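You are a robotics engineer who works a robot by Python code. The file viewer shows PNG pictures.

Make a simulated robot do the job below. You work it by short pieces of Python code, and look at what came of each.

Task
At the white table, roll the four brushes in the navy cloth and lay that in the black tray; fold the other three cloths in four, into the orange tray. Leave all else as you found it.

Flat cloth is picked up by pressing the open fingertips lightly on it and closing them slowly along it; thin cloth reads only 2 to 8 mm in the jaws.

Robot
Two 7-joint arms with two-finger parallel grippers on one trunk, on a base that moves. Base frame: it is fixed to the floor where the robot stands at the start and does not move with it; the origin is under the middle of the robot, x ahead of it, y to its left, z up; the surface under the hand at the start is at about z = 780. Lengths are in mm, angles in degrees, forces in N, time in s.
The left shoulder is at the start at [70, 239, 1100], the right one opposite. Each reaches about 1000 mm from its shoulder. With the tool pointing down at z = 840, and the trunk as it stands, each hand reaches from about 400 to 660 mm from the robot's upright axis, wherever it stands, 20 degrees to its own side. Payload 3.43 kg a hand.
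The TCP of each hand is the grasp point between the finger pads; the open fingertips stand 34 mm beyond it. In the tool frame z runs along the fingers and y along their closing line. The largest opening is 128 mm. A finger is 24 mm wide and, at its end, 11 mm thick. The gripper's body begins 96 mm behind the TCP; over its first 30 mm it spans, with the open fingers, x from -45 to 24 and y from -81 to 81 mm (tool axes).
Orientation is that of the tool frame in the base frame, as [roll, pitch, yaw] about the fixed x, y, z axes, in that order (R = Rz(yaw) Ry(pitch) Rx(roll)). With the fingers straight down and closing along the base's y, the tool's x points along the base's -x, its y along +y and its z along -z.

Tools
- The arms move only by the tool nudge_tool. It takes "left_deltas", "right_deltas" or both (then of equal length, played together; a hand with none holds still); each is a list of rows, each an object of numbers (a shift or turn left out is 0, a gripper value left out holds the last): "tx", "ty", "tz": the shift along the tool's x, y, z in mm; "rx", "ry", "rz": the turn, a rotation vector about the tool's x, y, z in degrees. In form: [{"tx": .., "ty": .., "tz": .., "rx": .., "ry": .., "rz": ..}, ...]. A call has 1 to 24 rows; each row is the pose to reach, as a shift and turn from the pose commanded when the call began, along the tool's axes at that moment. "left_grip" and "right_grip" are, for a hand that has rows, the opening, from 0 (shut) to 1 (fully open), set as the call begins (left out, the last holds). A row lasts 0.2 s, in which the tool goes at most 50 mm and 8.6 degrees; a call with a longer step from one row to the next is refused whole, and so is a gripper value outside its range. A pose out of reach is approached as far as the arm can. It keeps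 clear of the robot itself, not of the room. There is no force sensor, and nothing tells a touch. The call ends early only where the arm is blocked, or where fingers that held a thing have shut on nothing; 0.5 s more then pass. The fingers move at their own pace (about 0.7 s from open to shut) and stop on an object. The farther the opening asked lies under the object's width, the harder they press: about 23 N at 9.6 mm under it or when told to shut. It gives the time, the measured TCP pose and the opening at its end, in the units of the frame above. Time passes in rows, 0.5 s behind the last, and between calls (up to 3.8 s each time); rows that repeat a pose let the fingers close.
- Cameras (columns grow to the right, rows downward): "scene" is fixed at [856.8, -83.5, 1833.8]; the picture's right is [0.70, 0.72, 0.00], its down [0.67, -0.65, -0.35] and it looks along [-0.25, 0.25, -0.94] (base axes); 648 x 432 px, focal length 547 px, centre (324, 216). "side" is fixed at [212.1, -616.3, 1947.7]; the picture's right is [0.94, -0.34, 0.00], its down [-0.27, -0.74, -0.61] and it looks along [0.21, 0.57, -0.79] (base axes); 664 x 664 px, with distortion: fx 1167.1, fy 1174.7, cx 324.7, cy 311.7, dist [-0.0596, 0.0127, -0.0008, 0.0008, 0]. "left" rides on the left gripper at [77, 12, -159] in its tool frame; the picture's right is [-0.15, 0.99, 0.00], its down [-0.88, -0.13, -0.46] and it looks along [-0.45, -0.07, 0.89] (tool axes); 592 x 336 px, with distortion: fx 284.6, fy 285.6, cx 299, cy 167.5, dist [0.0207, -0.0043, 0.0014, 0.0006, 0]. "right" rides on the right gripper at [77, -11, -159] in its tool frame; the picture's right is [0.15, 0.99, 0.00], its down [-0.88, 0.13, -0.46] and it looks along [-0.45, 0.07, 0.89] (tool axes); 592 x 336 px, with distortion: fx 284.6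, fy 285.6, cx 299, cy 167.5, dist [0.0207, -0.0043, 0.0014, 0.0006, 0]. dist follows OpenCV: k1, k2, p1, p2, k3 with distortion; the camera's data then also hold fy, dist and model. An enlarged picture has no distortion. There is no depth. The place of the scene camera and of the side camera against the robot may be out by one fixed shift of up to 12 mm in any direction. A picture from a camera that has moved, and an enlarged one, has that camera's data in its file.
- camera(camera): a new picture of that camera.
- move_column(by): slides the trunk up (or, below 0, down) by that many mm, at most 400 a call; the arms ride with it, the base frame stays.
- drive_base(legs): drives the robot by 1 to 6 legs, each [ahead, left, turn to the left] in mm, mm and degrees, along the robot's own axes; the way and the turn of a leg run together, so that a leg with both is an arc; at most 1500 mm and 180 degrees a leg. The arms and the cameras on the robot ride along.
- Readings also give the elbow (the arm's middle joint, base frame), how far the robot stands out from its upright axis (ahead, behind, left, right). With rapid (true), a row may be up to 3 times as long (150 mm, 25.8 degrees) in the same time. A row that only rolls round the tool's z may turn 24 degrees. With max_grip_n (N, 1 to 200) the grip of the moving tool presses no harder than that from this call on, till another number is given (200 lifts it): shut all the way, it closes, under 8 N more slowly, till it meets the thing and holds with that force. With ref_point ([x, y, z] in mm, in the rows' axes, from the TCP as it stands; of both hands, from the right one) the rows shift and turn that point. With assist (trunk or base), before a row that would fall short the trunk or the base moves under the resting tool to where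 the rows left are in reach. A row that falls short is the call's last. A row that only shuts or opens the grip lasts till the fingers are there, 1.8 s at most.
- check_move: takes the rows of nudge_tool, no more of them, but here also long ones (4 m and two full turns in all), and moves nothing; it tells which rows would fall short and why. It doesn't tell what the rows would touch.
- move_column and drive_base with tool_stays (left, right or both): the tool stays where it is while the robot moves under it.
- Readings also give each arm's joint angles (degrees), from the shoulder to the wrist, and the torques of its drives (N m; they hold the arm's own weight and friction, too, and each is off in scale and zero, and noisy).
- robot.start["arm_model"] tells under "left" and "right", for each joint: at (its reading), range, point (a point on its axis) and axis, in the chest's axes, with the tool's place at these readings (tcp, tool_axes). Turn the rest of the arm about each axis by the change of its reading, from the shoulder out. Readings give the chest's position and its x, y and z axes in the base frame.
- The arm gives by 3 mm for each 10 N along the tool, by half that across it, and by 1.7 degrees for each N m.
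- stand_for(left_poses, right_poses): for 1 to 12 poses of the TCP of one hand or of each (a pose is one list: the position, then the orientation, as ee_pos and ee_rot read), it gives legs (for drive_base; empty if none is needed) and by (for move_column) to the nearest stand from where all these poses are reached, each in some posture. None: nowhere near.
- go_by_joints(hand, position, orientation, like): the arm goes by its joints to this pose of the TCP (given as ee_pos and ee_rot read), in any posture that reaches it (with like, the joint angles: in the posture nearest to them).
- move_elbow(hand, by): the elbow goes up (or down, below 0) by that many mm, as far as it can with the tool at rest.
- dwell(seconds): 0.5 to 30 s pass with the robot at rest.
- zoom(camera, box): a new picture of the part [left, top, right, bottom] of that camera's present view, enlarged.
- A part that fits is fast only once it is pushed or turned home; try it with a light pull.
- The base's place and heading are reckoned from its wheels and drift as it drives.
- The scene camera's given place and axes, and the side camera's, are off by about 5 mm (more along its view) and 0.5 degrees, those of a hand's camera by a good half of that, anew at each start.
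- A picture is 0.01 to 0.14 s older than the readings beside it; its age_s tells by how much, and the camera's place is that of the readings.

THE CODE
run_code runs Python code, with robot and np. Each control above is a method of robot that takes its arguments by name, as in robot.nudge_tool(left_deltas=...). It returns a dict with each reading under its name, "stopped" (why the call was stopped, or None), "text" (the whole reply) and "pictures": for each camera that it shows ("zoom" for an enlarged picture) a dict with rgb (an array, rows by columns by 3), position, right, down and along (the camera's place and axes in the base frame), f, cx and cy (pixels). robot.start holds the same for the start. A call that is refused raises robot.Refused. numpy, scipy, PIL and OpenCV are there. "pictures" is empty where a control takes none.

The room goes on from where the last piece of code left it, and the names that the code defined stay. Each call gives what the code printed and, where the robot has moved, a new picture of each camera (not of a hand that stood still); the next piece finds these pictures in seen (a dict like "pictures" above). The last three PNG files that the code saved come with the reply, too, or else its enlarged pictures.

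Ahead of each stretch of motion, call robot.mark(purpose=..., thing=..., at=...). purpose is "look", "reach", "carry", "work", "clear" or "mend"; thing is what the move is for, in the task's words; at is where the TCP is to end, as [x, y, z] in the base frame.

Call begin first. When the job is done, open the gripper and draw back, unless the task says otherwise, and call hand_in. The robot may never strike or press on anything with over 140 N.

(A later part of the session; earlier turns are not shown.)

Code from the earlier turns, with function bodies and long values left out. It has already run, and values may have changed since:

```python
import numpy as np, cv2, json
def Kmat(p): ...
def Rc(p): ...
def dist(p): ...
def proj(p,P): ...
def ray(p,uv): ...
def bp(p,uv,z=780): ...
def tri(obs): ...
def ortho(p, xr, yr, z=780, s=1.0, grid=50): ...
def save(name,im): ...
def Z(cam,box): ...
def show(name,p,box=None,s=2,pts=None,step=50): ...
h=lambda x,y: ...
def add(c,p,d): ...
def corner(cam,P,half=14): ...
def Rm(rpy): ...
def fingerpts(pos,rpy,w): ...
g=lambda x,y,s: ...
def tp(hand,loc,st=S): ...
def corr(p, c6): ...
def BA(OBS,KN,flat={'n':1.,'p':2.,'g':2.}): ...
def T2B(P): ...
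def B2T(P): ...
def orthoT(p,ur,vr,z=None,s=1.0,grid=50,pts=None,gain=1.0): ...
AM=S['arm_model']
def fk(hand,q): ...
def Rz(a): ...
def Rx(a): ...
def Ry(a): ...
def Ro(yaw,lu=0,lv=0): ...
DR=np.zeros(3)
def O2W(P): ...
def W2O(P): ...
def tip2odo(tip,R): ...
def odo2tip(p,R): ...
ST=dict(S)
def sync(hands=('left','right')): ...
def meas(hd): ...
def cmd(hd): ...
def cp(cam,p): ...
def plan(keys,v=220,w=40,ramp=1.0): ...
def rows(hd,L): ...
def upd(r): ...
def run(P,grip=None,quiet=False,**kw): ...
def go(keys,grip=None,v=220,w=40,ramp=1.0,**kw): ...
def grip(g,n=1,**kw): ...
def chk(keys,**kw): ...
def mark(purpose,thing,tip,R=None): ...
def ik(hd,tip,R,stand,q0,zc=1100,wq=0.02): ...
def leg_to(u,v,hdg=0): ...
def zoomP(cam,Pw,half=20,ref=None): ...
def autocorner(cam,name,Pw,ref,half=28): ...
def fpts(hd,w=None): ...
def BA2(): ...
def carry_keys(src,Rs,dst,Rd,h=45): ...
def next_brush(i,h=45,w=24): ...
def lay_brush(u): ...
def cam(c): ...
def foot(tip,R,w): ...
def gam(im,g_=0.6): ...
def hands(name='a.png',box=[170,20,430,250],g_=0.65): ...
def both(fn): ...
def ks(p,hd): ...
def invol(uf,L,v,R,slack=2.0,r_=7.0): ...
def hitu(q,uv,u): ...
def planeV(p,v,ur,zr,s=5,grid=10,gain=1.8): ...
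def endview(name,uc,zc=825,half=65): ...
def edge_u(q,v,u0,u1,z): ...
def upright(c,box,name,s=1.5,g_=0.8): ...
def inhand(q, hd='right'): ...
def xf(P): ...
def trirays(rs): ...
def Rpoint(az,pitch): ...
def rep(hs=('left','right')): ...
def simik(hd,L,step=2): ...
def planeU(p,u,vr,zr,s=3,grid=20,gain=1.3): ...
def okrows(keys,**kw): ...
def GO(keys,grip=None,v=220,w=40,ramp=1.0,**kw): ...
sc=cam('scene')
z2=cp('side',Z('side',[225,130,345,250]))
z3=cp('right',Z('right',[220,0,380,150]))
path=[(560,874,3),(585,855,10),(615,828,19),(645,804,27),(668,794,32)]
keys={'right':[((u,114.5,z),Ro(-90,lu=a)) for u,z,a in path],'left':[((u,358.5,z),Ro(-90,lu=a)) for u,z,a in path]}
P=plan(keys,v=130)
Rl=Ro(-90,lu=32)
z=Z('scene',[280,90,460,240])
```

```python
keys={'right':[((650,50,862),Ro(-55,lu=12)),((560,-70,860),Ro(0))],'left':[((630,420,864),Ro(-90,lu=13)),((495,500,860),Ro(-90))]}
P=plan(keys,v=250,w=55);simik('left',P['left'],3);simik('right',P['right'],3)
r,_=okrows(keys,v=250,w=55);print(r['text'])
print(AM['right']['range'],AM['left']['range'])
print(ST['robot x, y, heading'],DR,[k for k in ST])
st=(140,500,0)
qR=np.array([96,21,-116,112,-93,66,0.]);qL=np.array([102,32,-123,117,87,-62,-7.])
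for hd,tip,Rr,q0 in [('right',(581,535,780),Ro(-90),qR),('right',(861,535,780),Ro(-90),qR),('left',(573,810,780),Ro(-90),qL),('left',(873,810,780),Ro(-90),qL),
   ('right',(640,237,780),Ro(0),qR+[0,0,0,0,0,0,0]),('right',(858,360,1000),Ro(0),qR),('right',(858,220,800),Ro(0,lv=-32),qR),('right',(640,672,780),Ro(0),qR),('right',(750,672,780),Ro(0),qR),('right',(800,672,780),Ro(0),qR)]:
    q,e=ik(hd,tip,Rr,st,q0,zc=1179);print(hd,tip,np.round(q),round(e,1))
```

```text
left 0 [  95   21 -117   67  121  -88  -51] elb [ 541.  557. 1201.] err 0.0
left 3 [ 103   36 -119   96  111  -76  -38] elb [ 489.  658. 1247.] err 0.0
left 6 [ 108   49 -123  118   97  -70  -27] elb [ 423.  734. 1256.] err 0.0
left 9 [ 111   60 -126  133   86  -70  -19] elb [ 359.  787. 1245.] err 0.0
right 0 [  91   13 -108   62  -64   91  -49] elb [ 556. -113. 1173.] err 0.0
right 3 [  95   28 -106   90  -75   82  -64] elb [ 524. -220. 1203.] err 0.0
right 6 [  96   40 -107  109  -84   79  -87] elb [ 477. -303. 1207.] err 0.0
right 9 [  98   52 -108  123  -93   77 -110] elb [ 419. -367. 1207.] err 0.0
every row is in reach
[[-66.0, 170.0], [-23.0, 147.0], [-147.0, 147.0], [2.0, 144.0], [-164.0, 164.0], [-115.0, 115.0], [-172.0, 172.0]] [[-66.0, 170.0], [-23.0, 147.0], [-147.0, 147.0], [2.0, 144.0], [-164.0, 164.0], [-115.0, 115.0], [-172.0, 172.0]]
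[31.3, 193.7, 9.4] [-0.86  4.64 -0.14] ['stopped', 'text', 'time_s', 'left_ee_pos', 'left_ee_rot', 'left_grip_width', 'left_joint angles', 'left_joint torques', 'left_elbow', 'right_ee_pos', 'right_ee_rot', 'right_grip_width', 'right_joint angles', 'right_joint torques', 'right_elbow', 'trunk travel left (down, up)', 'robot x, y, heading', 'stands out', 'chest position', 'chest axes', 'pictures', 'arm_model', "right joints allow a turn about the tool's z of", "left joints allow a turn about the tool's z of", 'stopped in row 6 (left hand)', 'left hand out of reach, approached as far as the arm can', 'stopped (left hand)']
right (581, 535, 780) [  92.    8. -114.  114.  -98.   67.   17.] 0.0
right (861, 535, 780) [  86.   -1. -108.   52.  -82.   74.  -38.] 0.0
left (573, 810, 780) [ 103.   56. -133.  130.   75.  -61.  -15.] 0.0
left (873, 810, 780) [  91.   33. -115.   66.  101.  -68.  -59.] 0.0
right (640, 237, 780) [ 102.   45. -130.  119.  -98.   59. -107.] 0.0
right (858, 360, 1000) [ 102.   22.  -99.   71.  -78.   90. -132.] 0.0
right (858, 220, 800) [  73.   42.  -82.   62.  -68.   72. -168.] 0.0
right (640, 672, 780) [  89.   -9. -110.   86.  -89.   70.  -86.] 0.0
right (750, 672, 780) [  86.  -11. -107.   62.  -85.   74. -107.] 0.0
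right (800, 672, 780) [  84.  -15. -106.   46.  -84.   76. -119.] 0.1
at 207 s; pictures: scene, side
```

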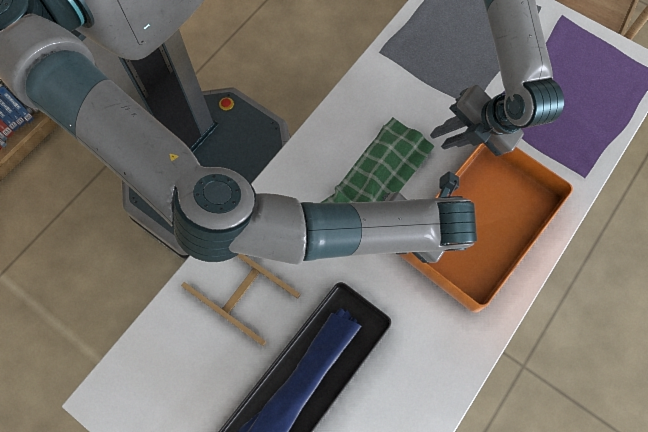

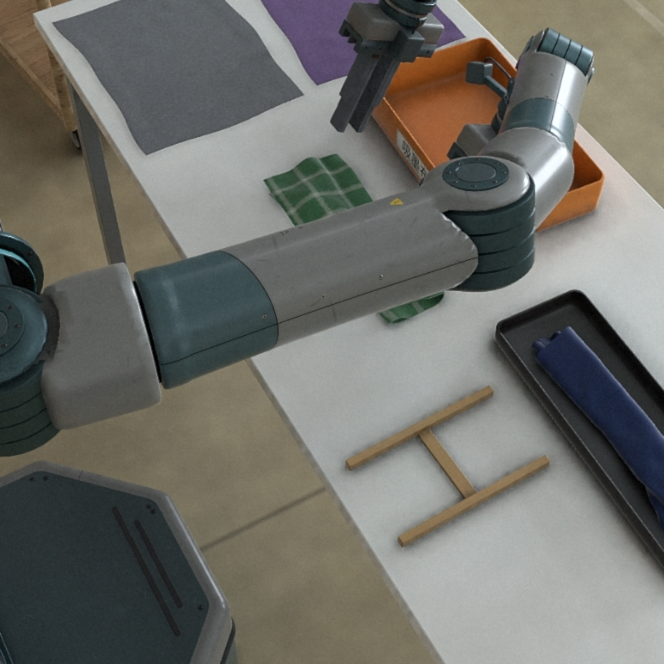

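```python
for hd,tip,Rr,q0 in [('right',(858,210,980),Ro(0),qR),('right',(858,330,800),Ro(0,lv=32),qR),('right',(640,672,780),Ro(-180),qR),('right',(858,365,1020),Ro(-180),qR),('right',(858,220,800),Ro(-180,lv=-32),qR)]:
    q,e=ik(hd,tip,Rr,st,q0,zc=1179);print(hd,tip,np.round(q),round(e,1))
mark('reach','green cloth',(640,240,860),Ro(0))
GO(keys,v=250,w=55,grip={'right':64,'left':60})
sc=cam('scene');save('a.png',orthoT(sc,(520,760),(50,420),s=3,gain=1.3,z=783,grid=20))
z=cp('scene',Z('scene',[300,100,460,240]));save('b.png',gam(z['rgb'],0.8))
z=cp('side',Z('side',[240,130,480,350]));save('c.png',gam(z['rgb'],0.8))
print(leg_to(140,500),ST['stands out'])
```

```text
right (858, 210, 980) [ 102.   36. -102.   74.  -79.   88. -143.] 0.0
right (858, 330, 800) [  91.    4. -124.   59.  -90.   88. -125.] 0.0
right (640, 672, 780) [  91.   -9. -112.   86.  -87.   68.   94.] 0.0
right (858, 365, 1020) [ 110.   20. -111.   70.  -68.   84.   46.] 0.0
right (858, 220, 800) [ 81.  42. -99.  62. -56.  66.   8.] 0.0
Traceback (most recent call last):
  File "code94", line 4, in <module>
    GO(keys,v=250,w=55,grip={'right':64,'left':60})
    ~~^^^^^^^^^^^^^^^^^^^^^^^^^^^^^^^^^^^^^^^^^^^^^
  File "code83", line 5, in GO
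    r=run(P,grip,**kw)
  File "code11", line 79, in run
    r=robot.nudge_tool(**a);upd(r);LAST.update(r['pictures'])
Refused: row 2 steps farther than a row can; nothing moved
at 207 s; pictures: scene, side
```

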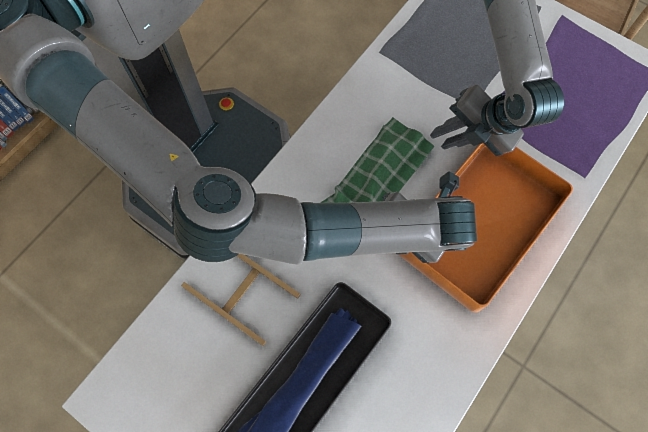

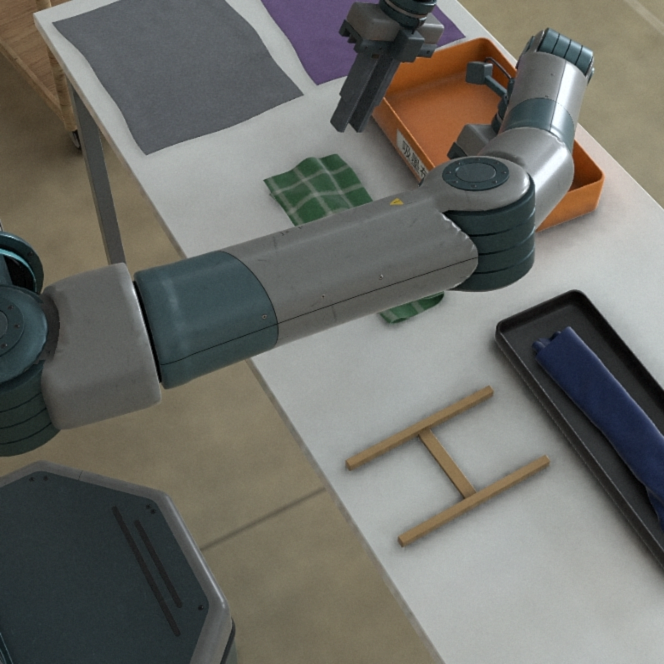

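```python
GO(keys,v=230,w=41,grip={'right':64,'left':60})
sc=cam('scene');save('a.png',orthoT(sc,(520,760),(50,420),s=3,gain=1.3,z=783,grid=20))
z=cp('scene',Z('scene',[300,100,460,240]));save('b.png',gam(z['rgb'],0.8));zS=z
z=cp('side',Z('side',[240,130,480,350]));save('c.png',gam(z['rgb'],0.8));zD=z
print(leg_to(140,500),ST['stands out'])
```

```text
t 210.6 rows 13
  right tip [559.81 -70.14 859.8 ] off [-0.19 -0.14 -0.2 ] ang 0.2 w 63.4 q [98, 52, -109, 123, -93, 76, -109] elb [ 415. -368. 1211.]
  left tip [494.11 499.52 860.8 ] off [-0.89 -0.48  0.8 ] ang 0.5 w 59.6 q [109, 61, -123, 134, 85, -72, -19] elb [ 355.  790. 1239.]
[77.3, 309.4, 0.04] [550.0, 300.0, 680.0, 640.0]
at 211 s; pictures: scene, right, left, side, a.png, b.png, c.png
```

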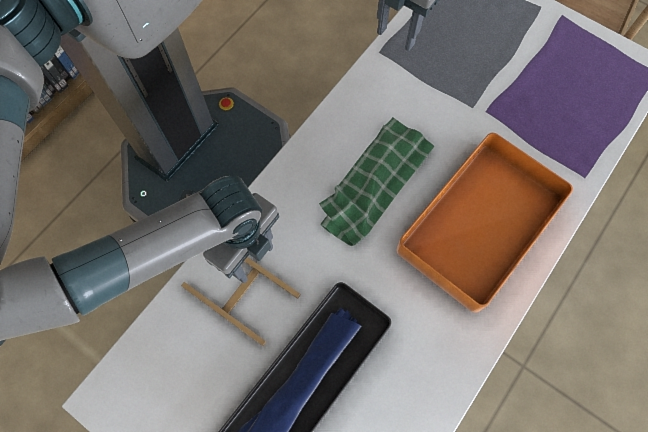

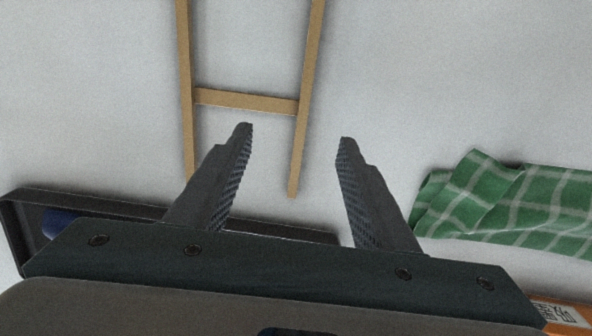

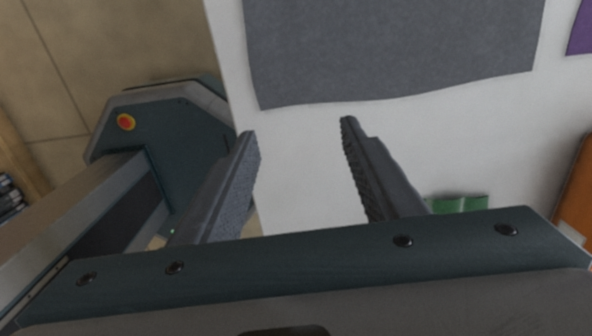

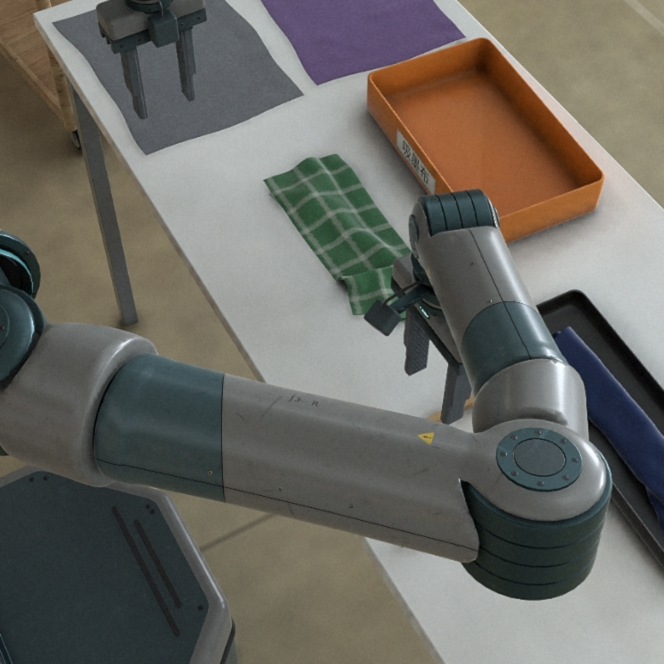

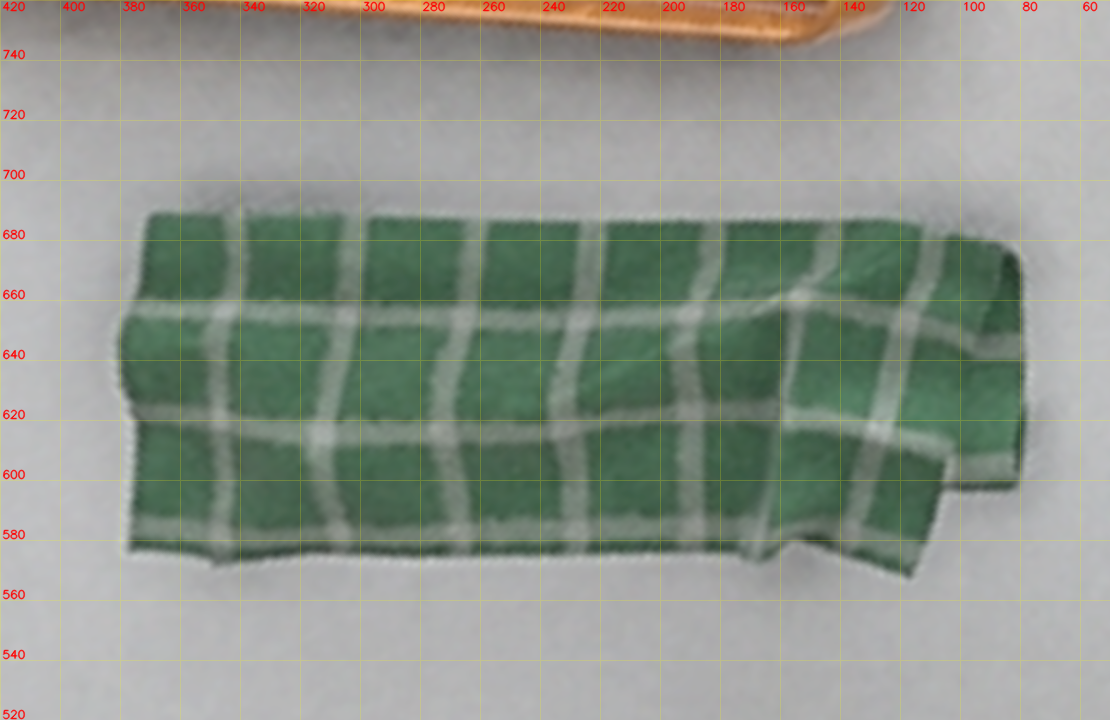

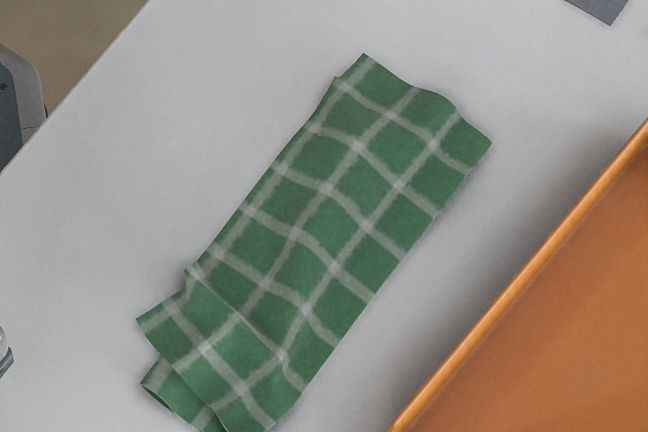

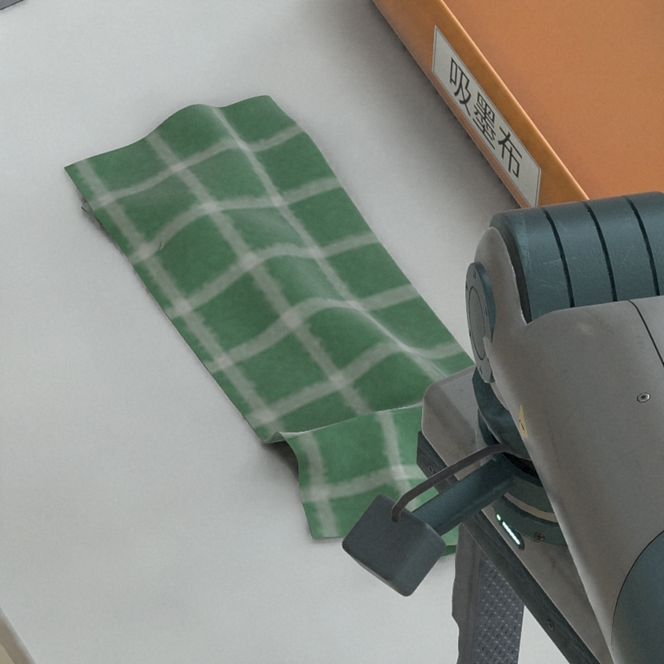

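```python
z=cp('scene',Z('scene',[308,190,398,254]));save('a.png',cv2.resize(gam(z['rgb'],0.7),None,fx=1.5,fy=1.5,interpolation=cv2.INTER_CUBIC))
z=cp('right',Z('right',[395,135,592,270]));save('b.png',cv2.resize(gam(z['rgb'],0.6),None,fx=1.5,fy=1.5,interpolation=cv2.INTER_CUBIC))
z=cp('left',Z('left',[410,175,510,230]));save('c.png',gam(z['rgb'],0.6))
```

```text
at 211 s; pictures: a.png, b.png, c.png
```

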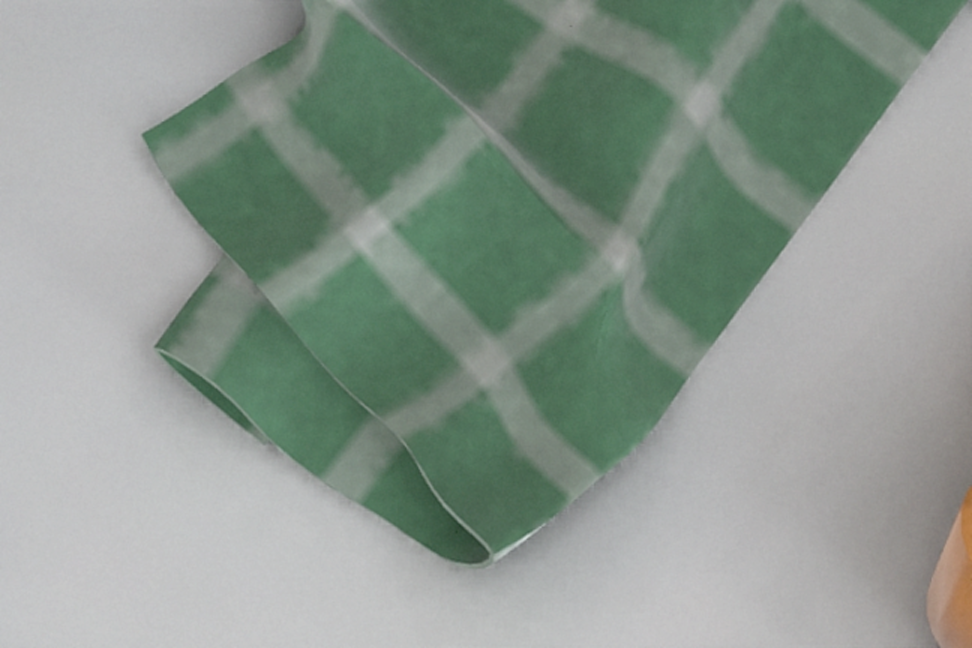

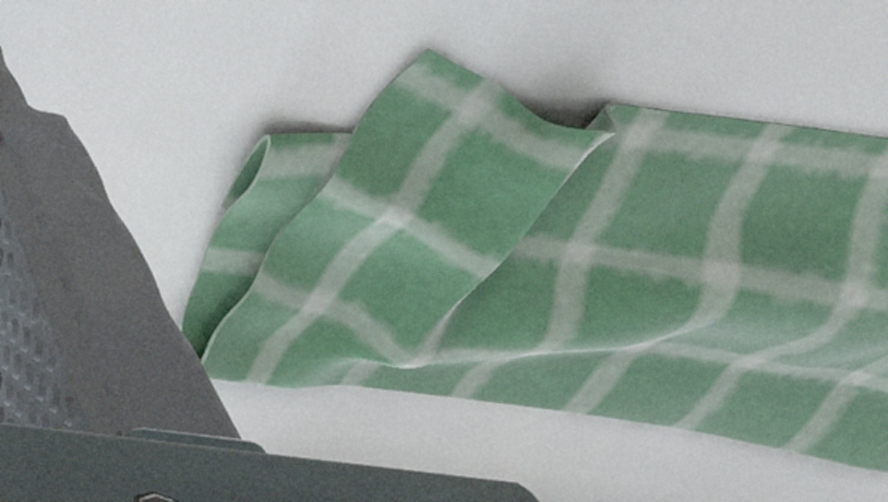

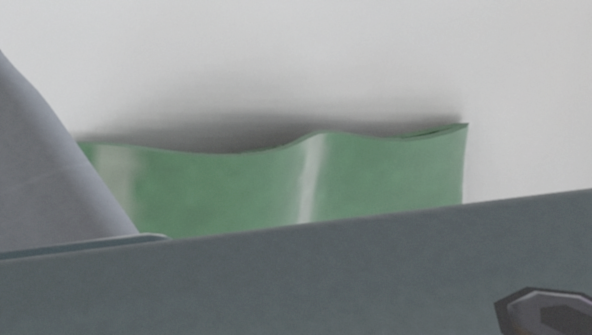

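```python
mark('reach','green cloth',(637,228,860),Ro(0))
lg=leg_to(140,488);print(lg)
r=robot.drive_base(legs=[lg]);upd(r);sync();print(r['stopped'],ST['robot x, y, heading']);rep()
l=cam('left');rr=cam('right');sc=cam('scene')
save('a.png',np.hstack([orthoT(rr,(420,760),(50,420),s=2,gain=1.4,z=783,grid=20),orthoT(sc,(420,760),(50,420),s=2,gain=1.3,z=783,grid=20)]))
save('b.png',np.hstack([orthoT(l,(400,800),(640,920),s=2,gain=1.4,z=782,grid=20),orthoT(sc,(400,800),(640,920),s=2,gain=1.3,z=782,grid=20)]))
```

```text
[77.3, 297.4, 0.04]
None [58.2, 488.8, 9.4]
  left tip [571.37 791.33 860.1 ] off [0. 0. 0.] ang 0.0 w 59.6 q [109, 61, -123, 134, 85, -72, -19] elb [ 431. 1082. 1239.]
  right tip [637.76 222.16 860.  ] off [0. 0. 0.] ang 0.0 w 63.4 q [98, 52, -109, 123, -93, 77, -109] elb [ 494.  -76. 1211.]
at 213 s; pictures: scene, right, left, side, a.png, b.png
```

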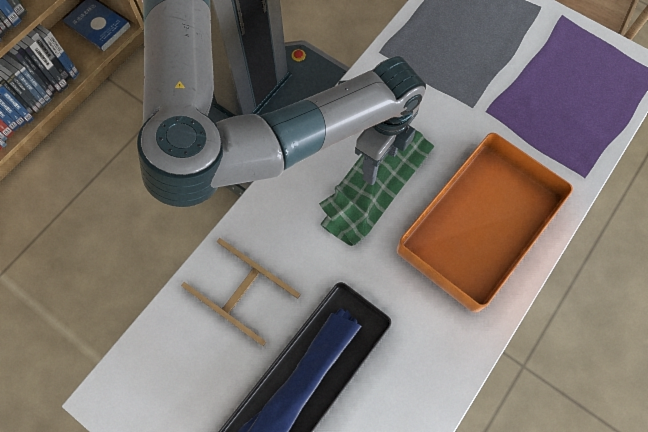

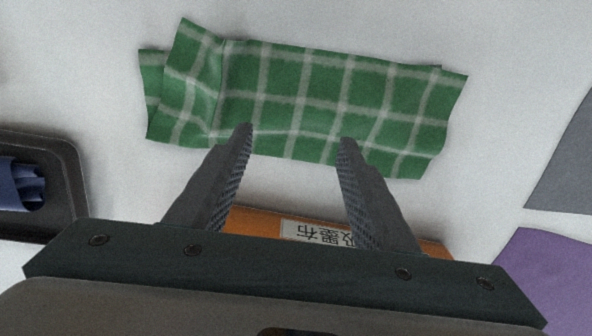

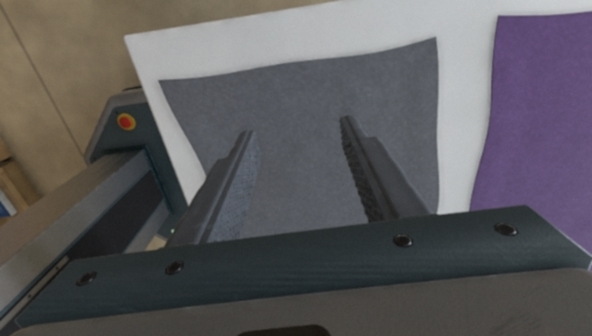

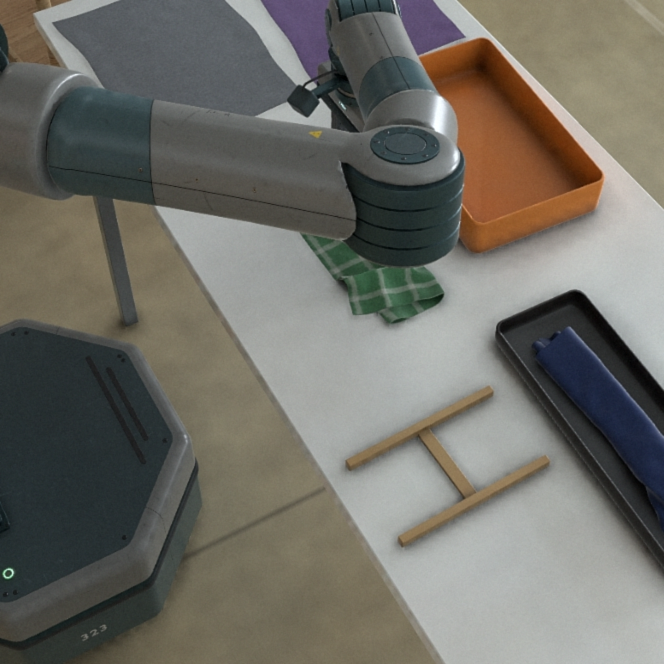

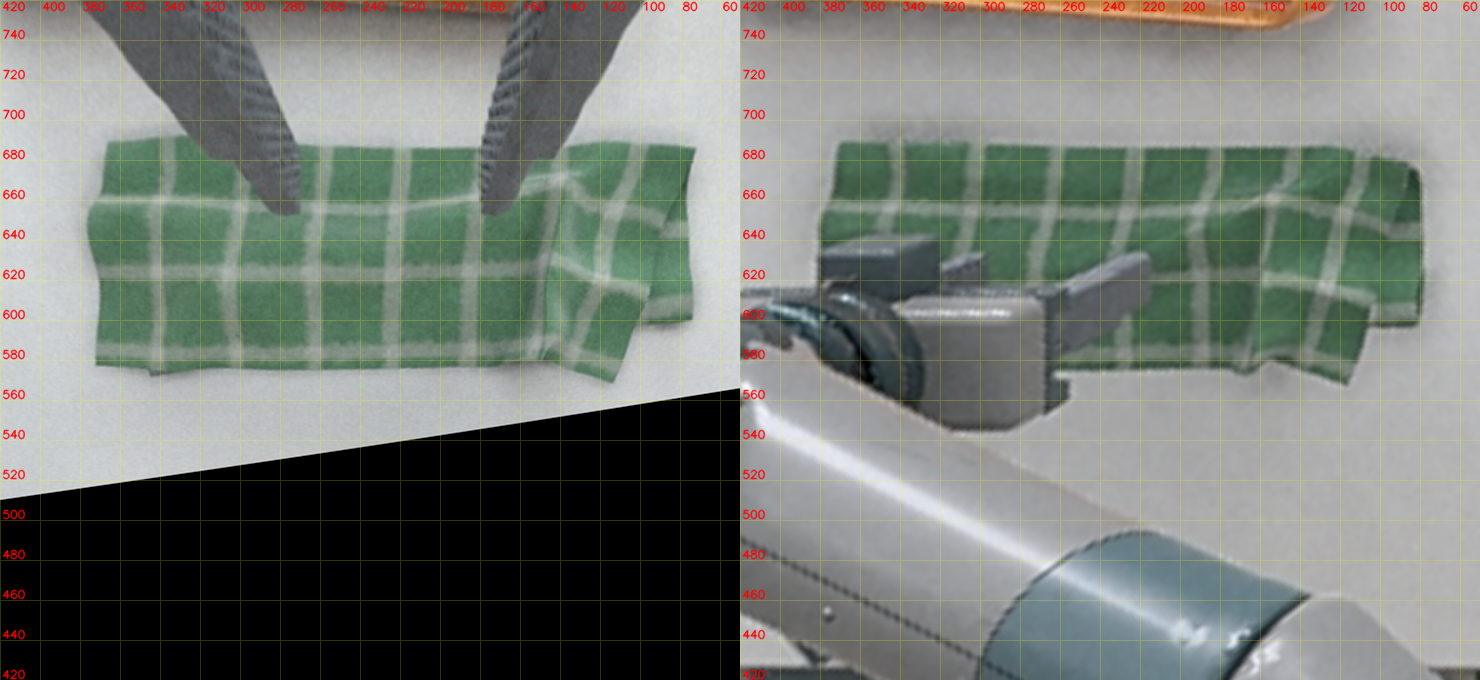

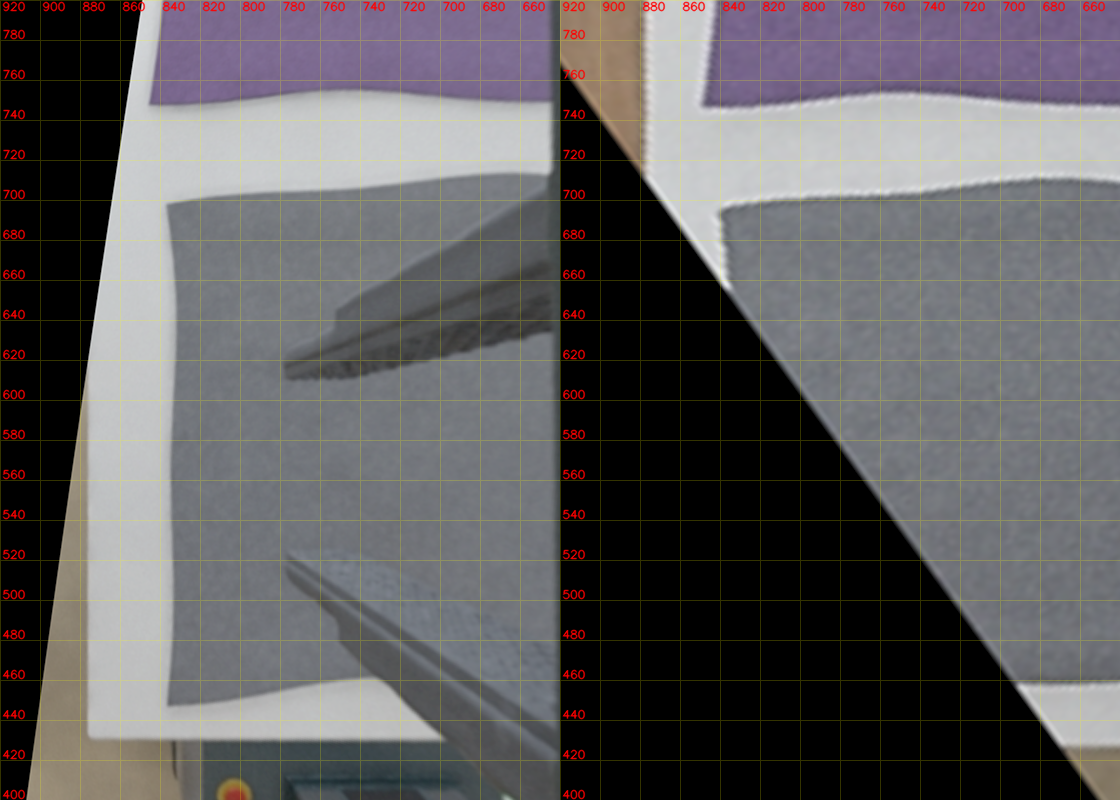

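```python
d=T2B([-1.5,3.7,0]);DR[0]+=d[0];DR[1]+=d[1];print(DR);rep()
R0=Ro(0)
mark('reach','green cloth',(634,226,780),R0)
GO({'right':[((634.5,226,800),R0,140),((634,226,780.0),R0,45)]},v=140)
grip({'right':0},max_grip_n=22)
z=cp('scene',Z('scene',[300,100,460,260]));save('a.png',gam(z['rgb'],0.8))
save('b.png',gam(Z('right',[60,0,540,270])['rgb'],0.7))
```

```text
[-2.94  8.05 -0.14]
  left tip [569.87 795.03 860.1 ] off [0. 0. 0.] ang 0.0 w 59.6 q [109, 61, -123, 134, 85, -72, -19] elb [ 430. 1085. 1239.]
  right tip [636.26 225.86 860.  ] off [0. 0. 0.] ang 0.0 w 63.4 q [98, 52, -109, 123, -93, 77, -109] elb [ 493.  -73. 1211.]
t 214.9 rows 6
  right tip [633.94 225.4  783.  ] off [-0.06 -0.6   3.  ] ang 0.2 w 63.5 q [91, 50, -113, 121, -101, 71, -108] elb [ 502.  -66. 1171.]
t 216.8 rows 1
  right tip [634.43 226.   783.1 ] off [0.43 0.   3.1 ] ang 0.2 w 11.0 q [91, 50, -113, 120, -101, 71, -108] elb [ 502.  -65. 1171.]
at 217 s; pictures: scene, right, side, a.png, b.png
```

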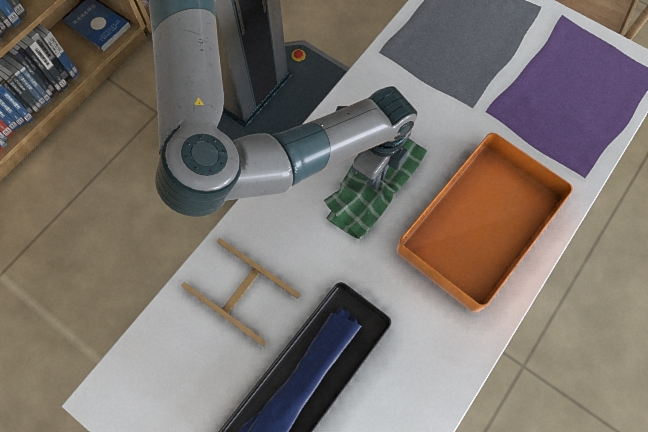

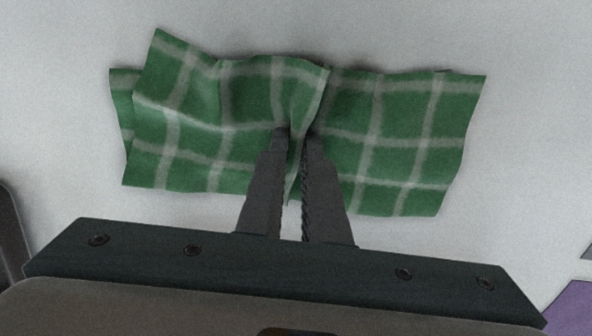

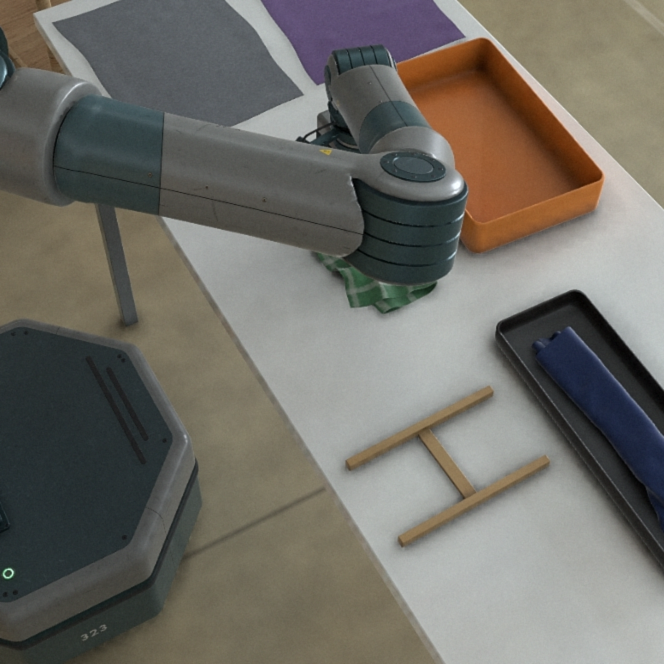

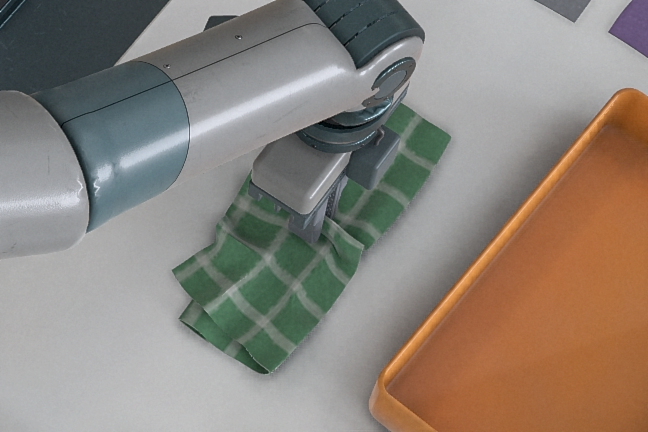

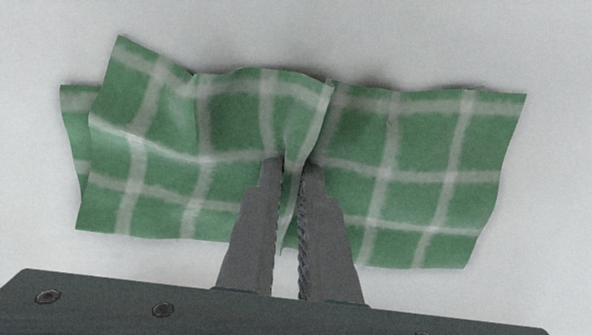

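```python
mark('carry','green cloth',(645,224,935),R0)
GO({'right':[((634,226,810),R0,80),((645,224,935),R0)]},v=130)
z=cp('scene',Z('scene',[320,90,440,210]));save('a.png',cv2.resize(gam(z['rgb'],0.8),None,fx=1.3,fy=1.3,interpolation=cv2.INTER_CUBIC))
save('b.png',gam(Z('right',[200,40,400,200])['rgb'],0.65))
save('c.png',gam(Z('side',[250,100,450,300])['rgb'],0.75))
```

```text
t 219.7 rows 8
  right tip [645.16 224.33 934.7 ] off [ 0.16  0.33 -0.3 ] ang 0.2 w 10.7 q [104, 52, -104, 122, -84, 83, -112] elb [ 485.  -75. 1245.]
at 221 s; pictures: scene, right, side, a.png, b.png, c.png
```

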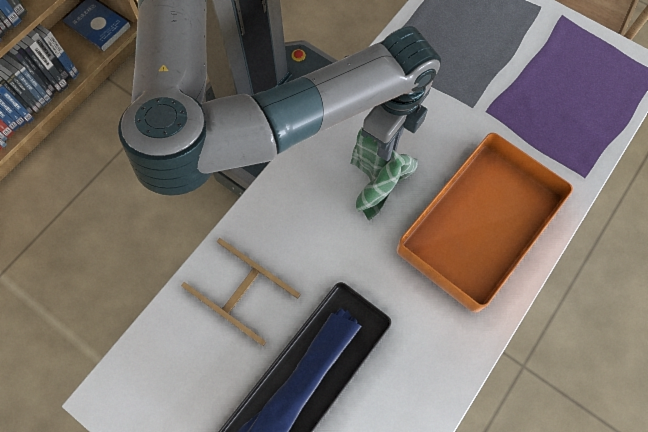

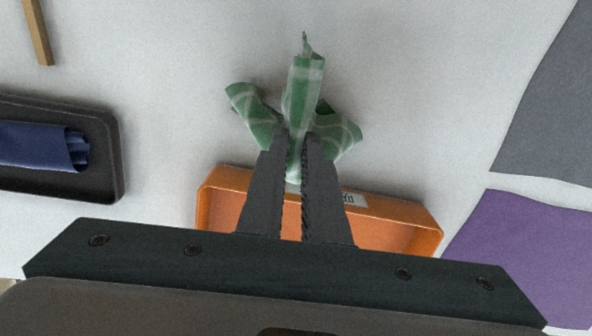

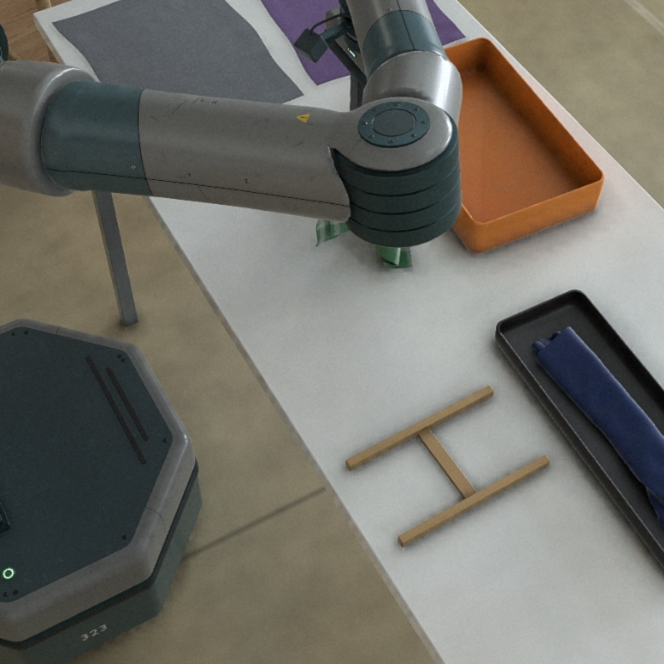

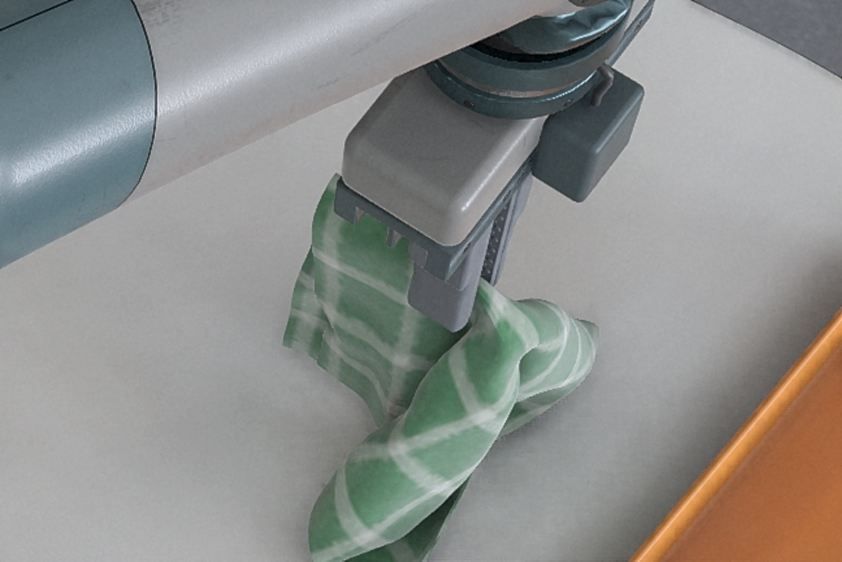

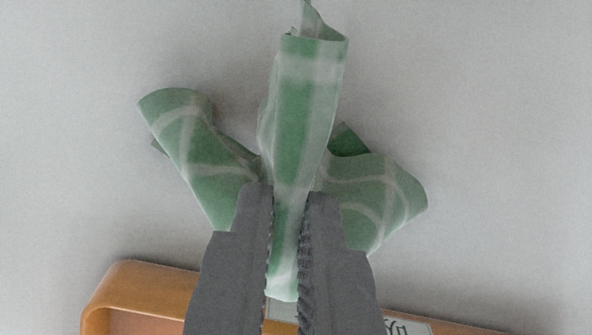

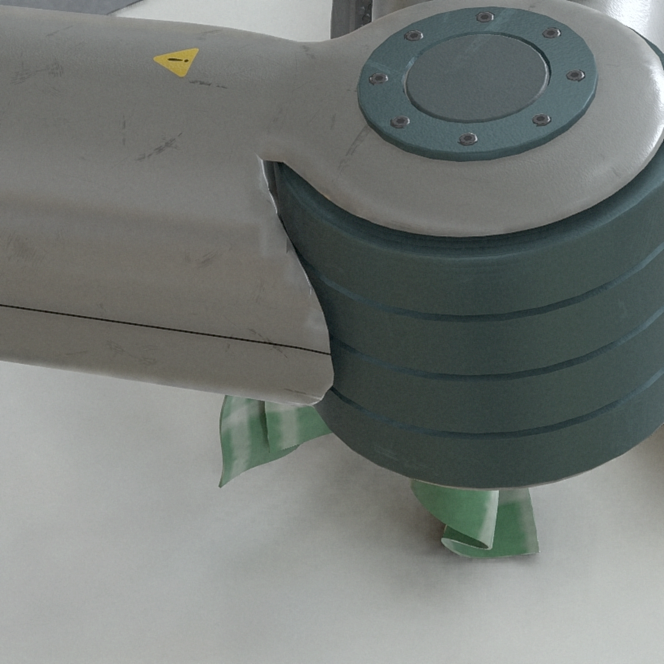

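```python
mark('mend','green cloth',(590,280,860),Ro(-90))
keys={'right':[((615,255,932),Ro(-50)),((590,280,915),Ro(-90)),((590,280,858),Ro(-90),60)]}
P=plan(keys,v=120);simik('right',P['right'],4)
GO(keys,v=120)
z=cp('scene',Z('scene',[290,80,440,230]));save('a.png',cv2.resize(gam(z['rgb'],0.8),None,fx=1.3,fy=1.3,interpolation=cv2.INTER_CUBIC))
save('b.png',gam(Z('right',[140,20,460,240])['rgb'],0.65))
save('c.png',gam(Z('side',[200,100,420,320])['rgb'],0.75))
```

```text
right 0 [ 104   52 -105  121  -84   83 -108] elb [ 488.  -72. 1245.] err 0.0
right 4 [ 105   50 -105  125  -84   82  -73] elb [ 495.  -64. 1250.] err 0.0
right 8 [ 105   48 -106  128  -85   80  -38] elb [ 504.  -54. 1254.] err 0.0
right 12 [ 104   46 -108  131  -88   78   -7] elb [ 516.  -43. 1248.] err 0.0
right 16 [  99   46 -110  130  -94   75   -6] elb [ 524.  -40. 1221.] err 0.0
right 17 [  99   46 -111  130  -95   75   -6] elb [ 524.  -39. 1218.] err 0.0
t 224.6 rows 18
  right tip [590.09 280.07 858.  ] off [0.09 0.07 0.  ] ang 0.3 w 11.1 q [100, 46, -112, 131, -95, 74, -5] elb [ 524.  -40. 1222.]
at 225 s; pictures: scene, right, side, a.png, b.png, c.png
```

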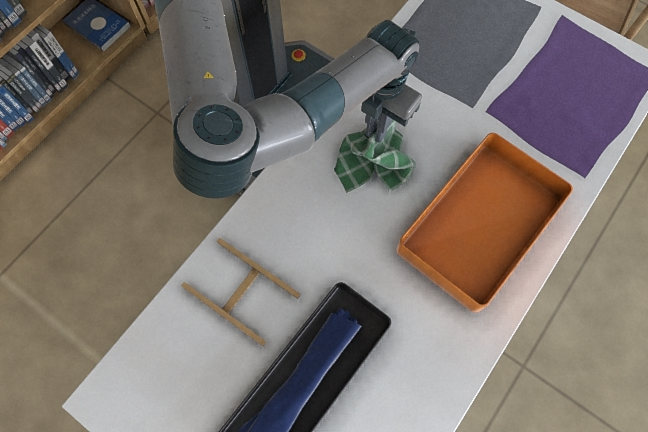

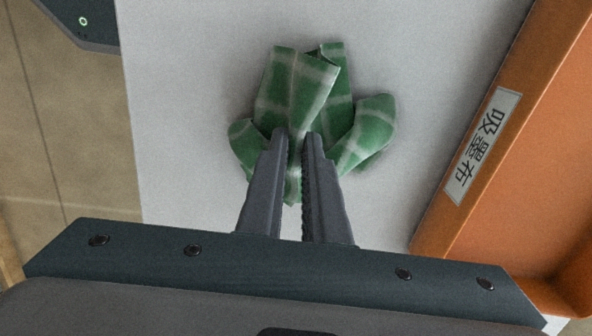

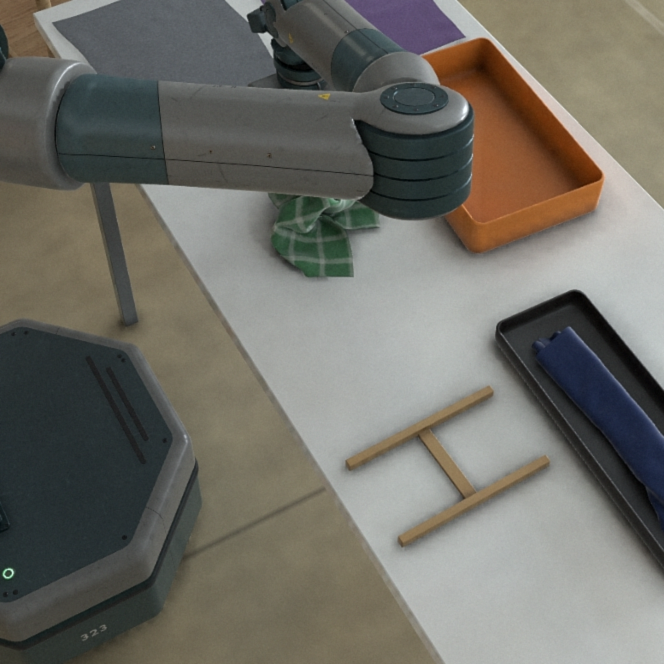

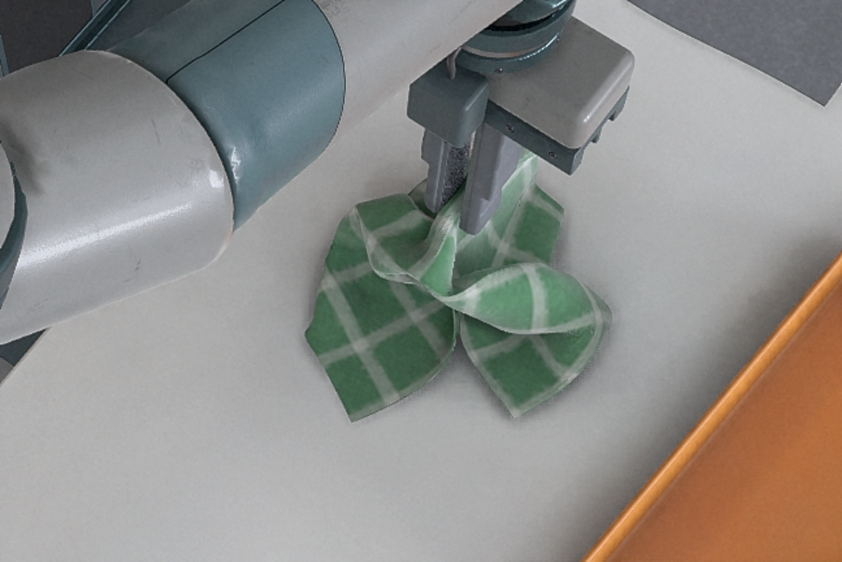

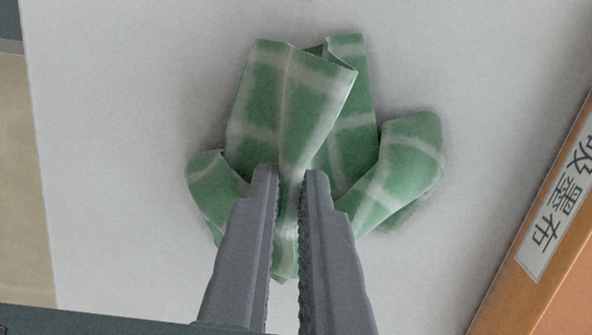

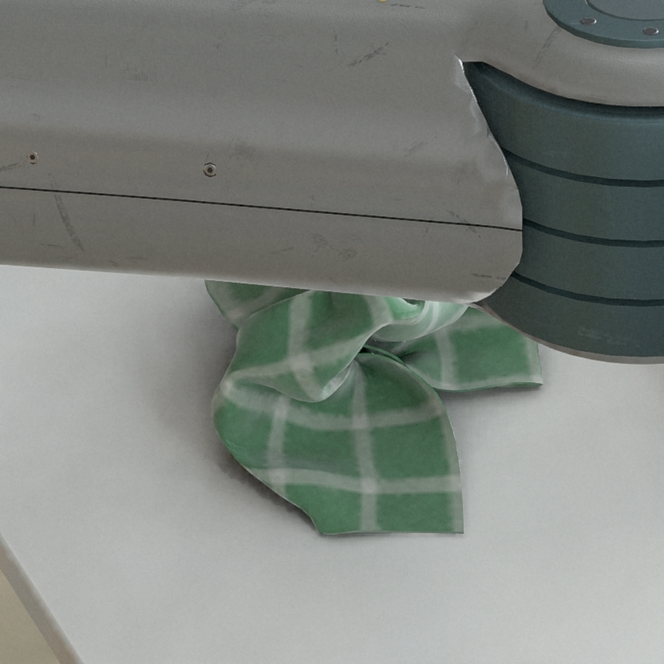

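```python
z=cp('scene',Z('scene',[325,120,433,198]));save('a.png',cv2.resize(gam(z['rgb'],0.8),None,fx=1.7,fy=1.7,interpolation=cv2.INTER_CUBIC));zS=z
save('b.png',cv2.resize(gam(Z('right',[250,30,370,100])['rgb'],0.55),None,fx=1.7,fy=1.7,interpolation=cv2.INTER_CUBIC))
save('c.png',cv2.resize(gam(Z('right',[215,90,405,215])['rgb'],0.55),None,fx=1.7,fy=1.7,interpolation=cv2.INTER_CUBIC))
```

```text
at 225 s; pictures: a.png, b.png, c.png
```

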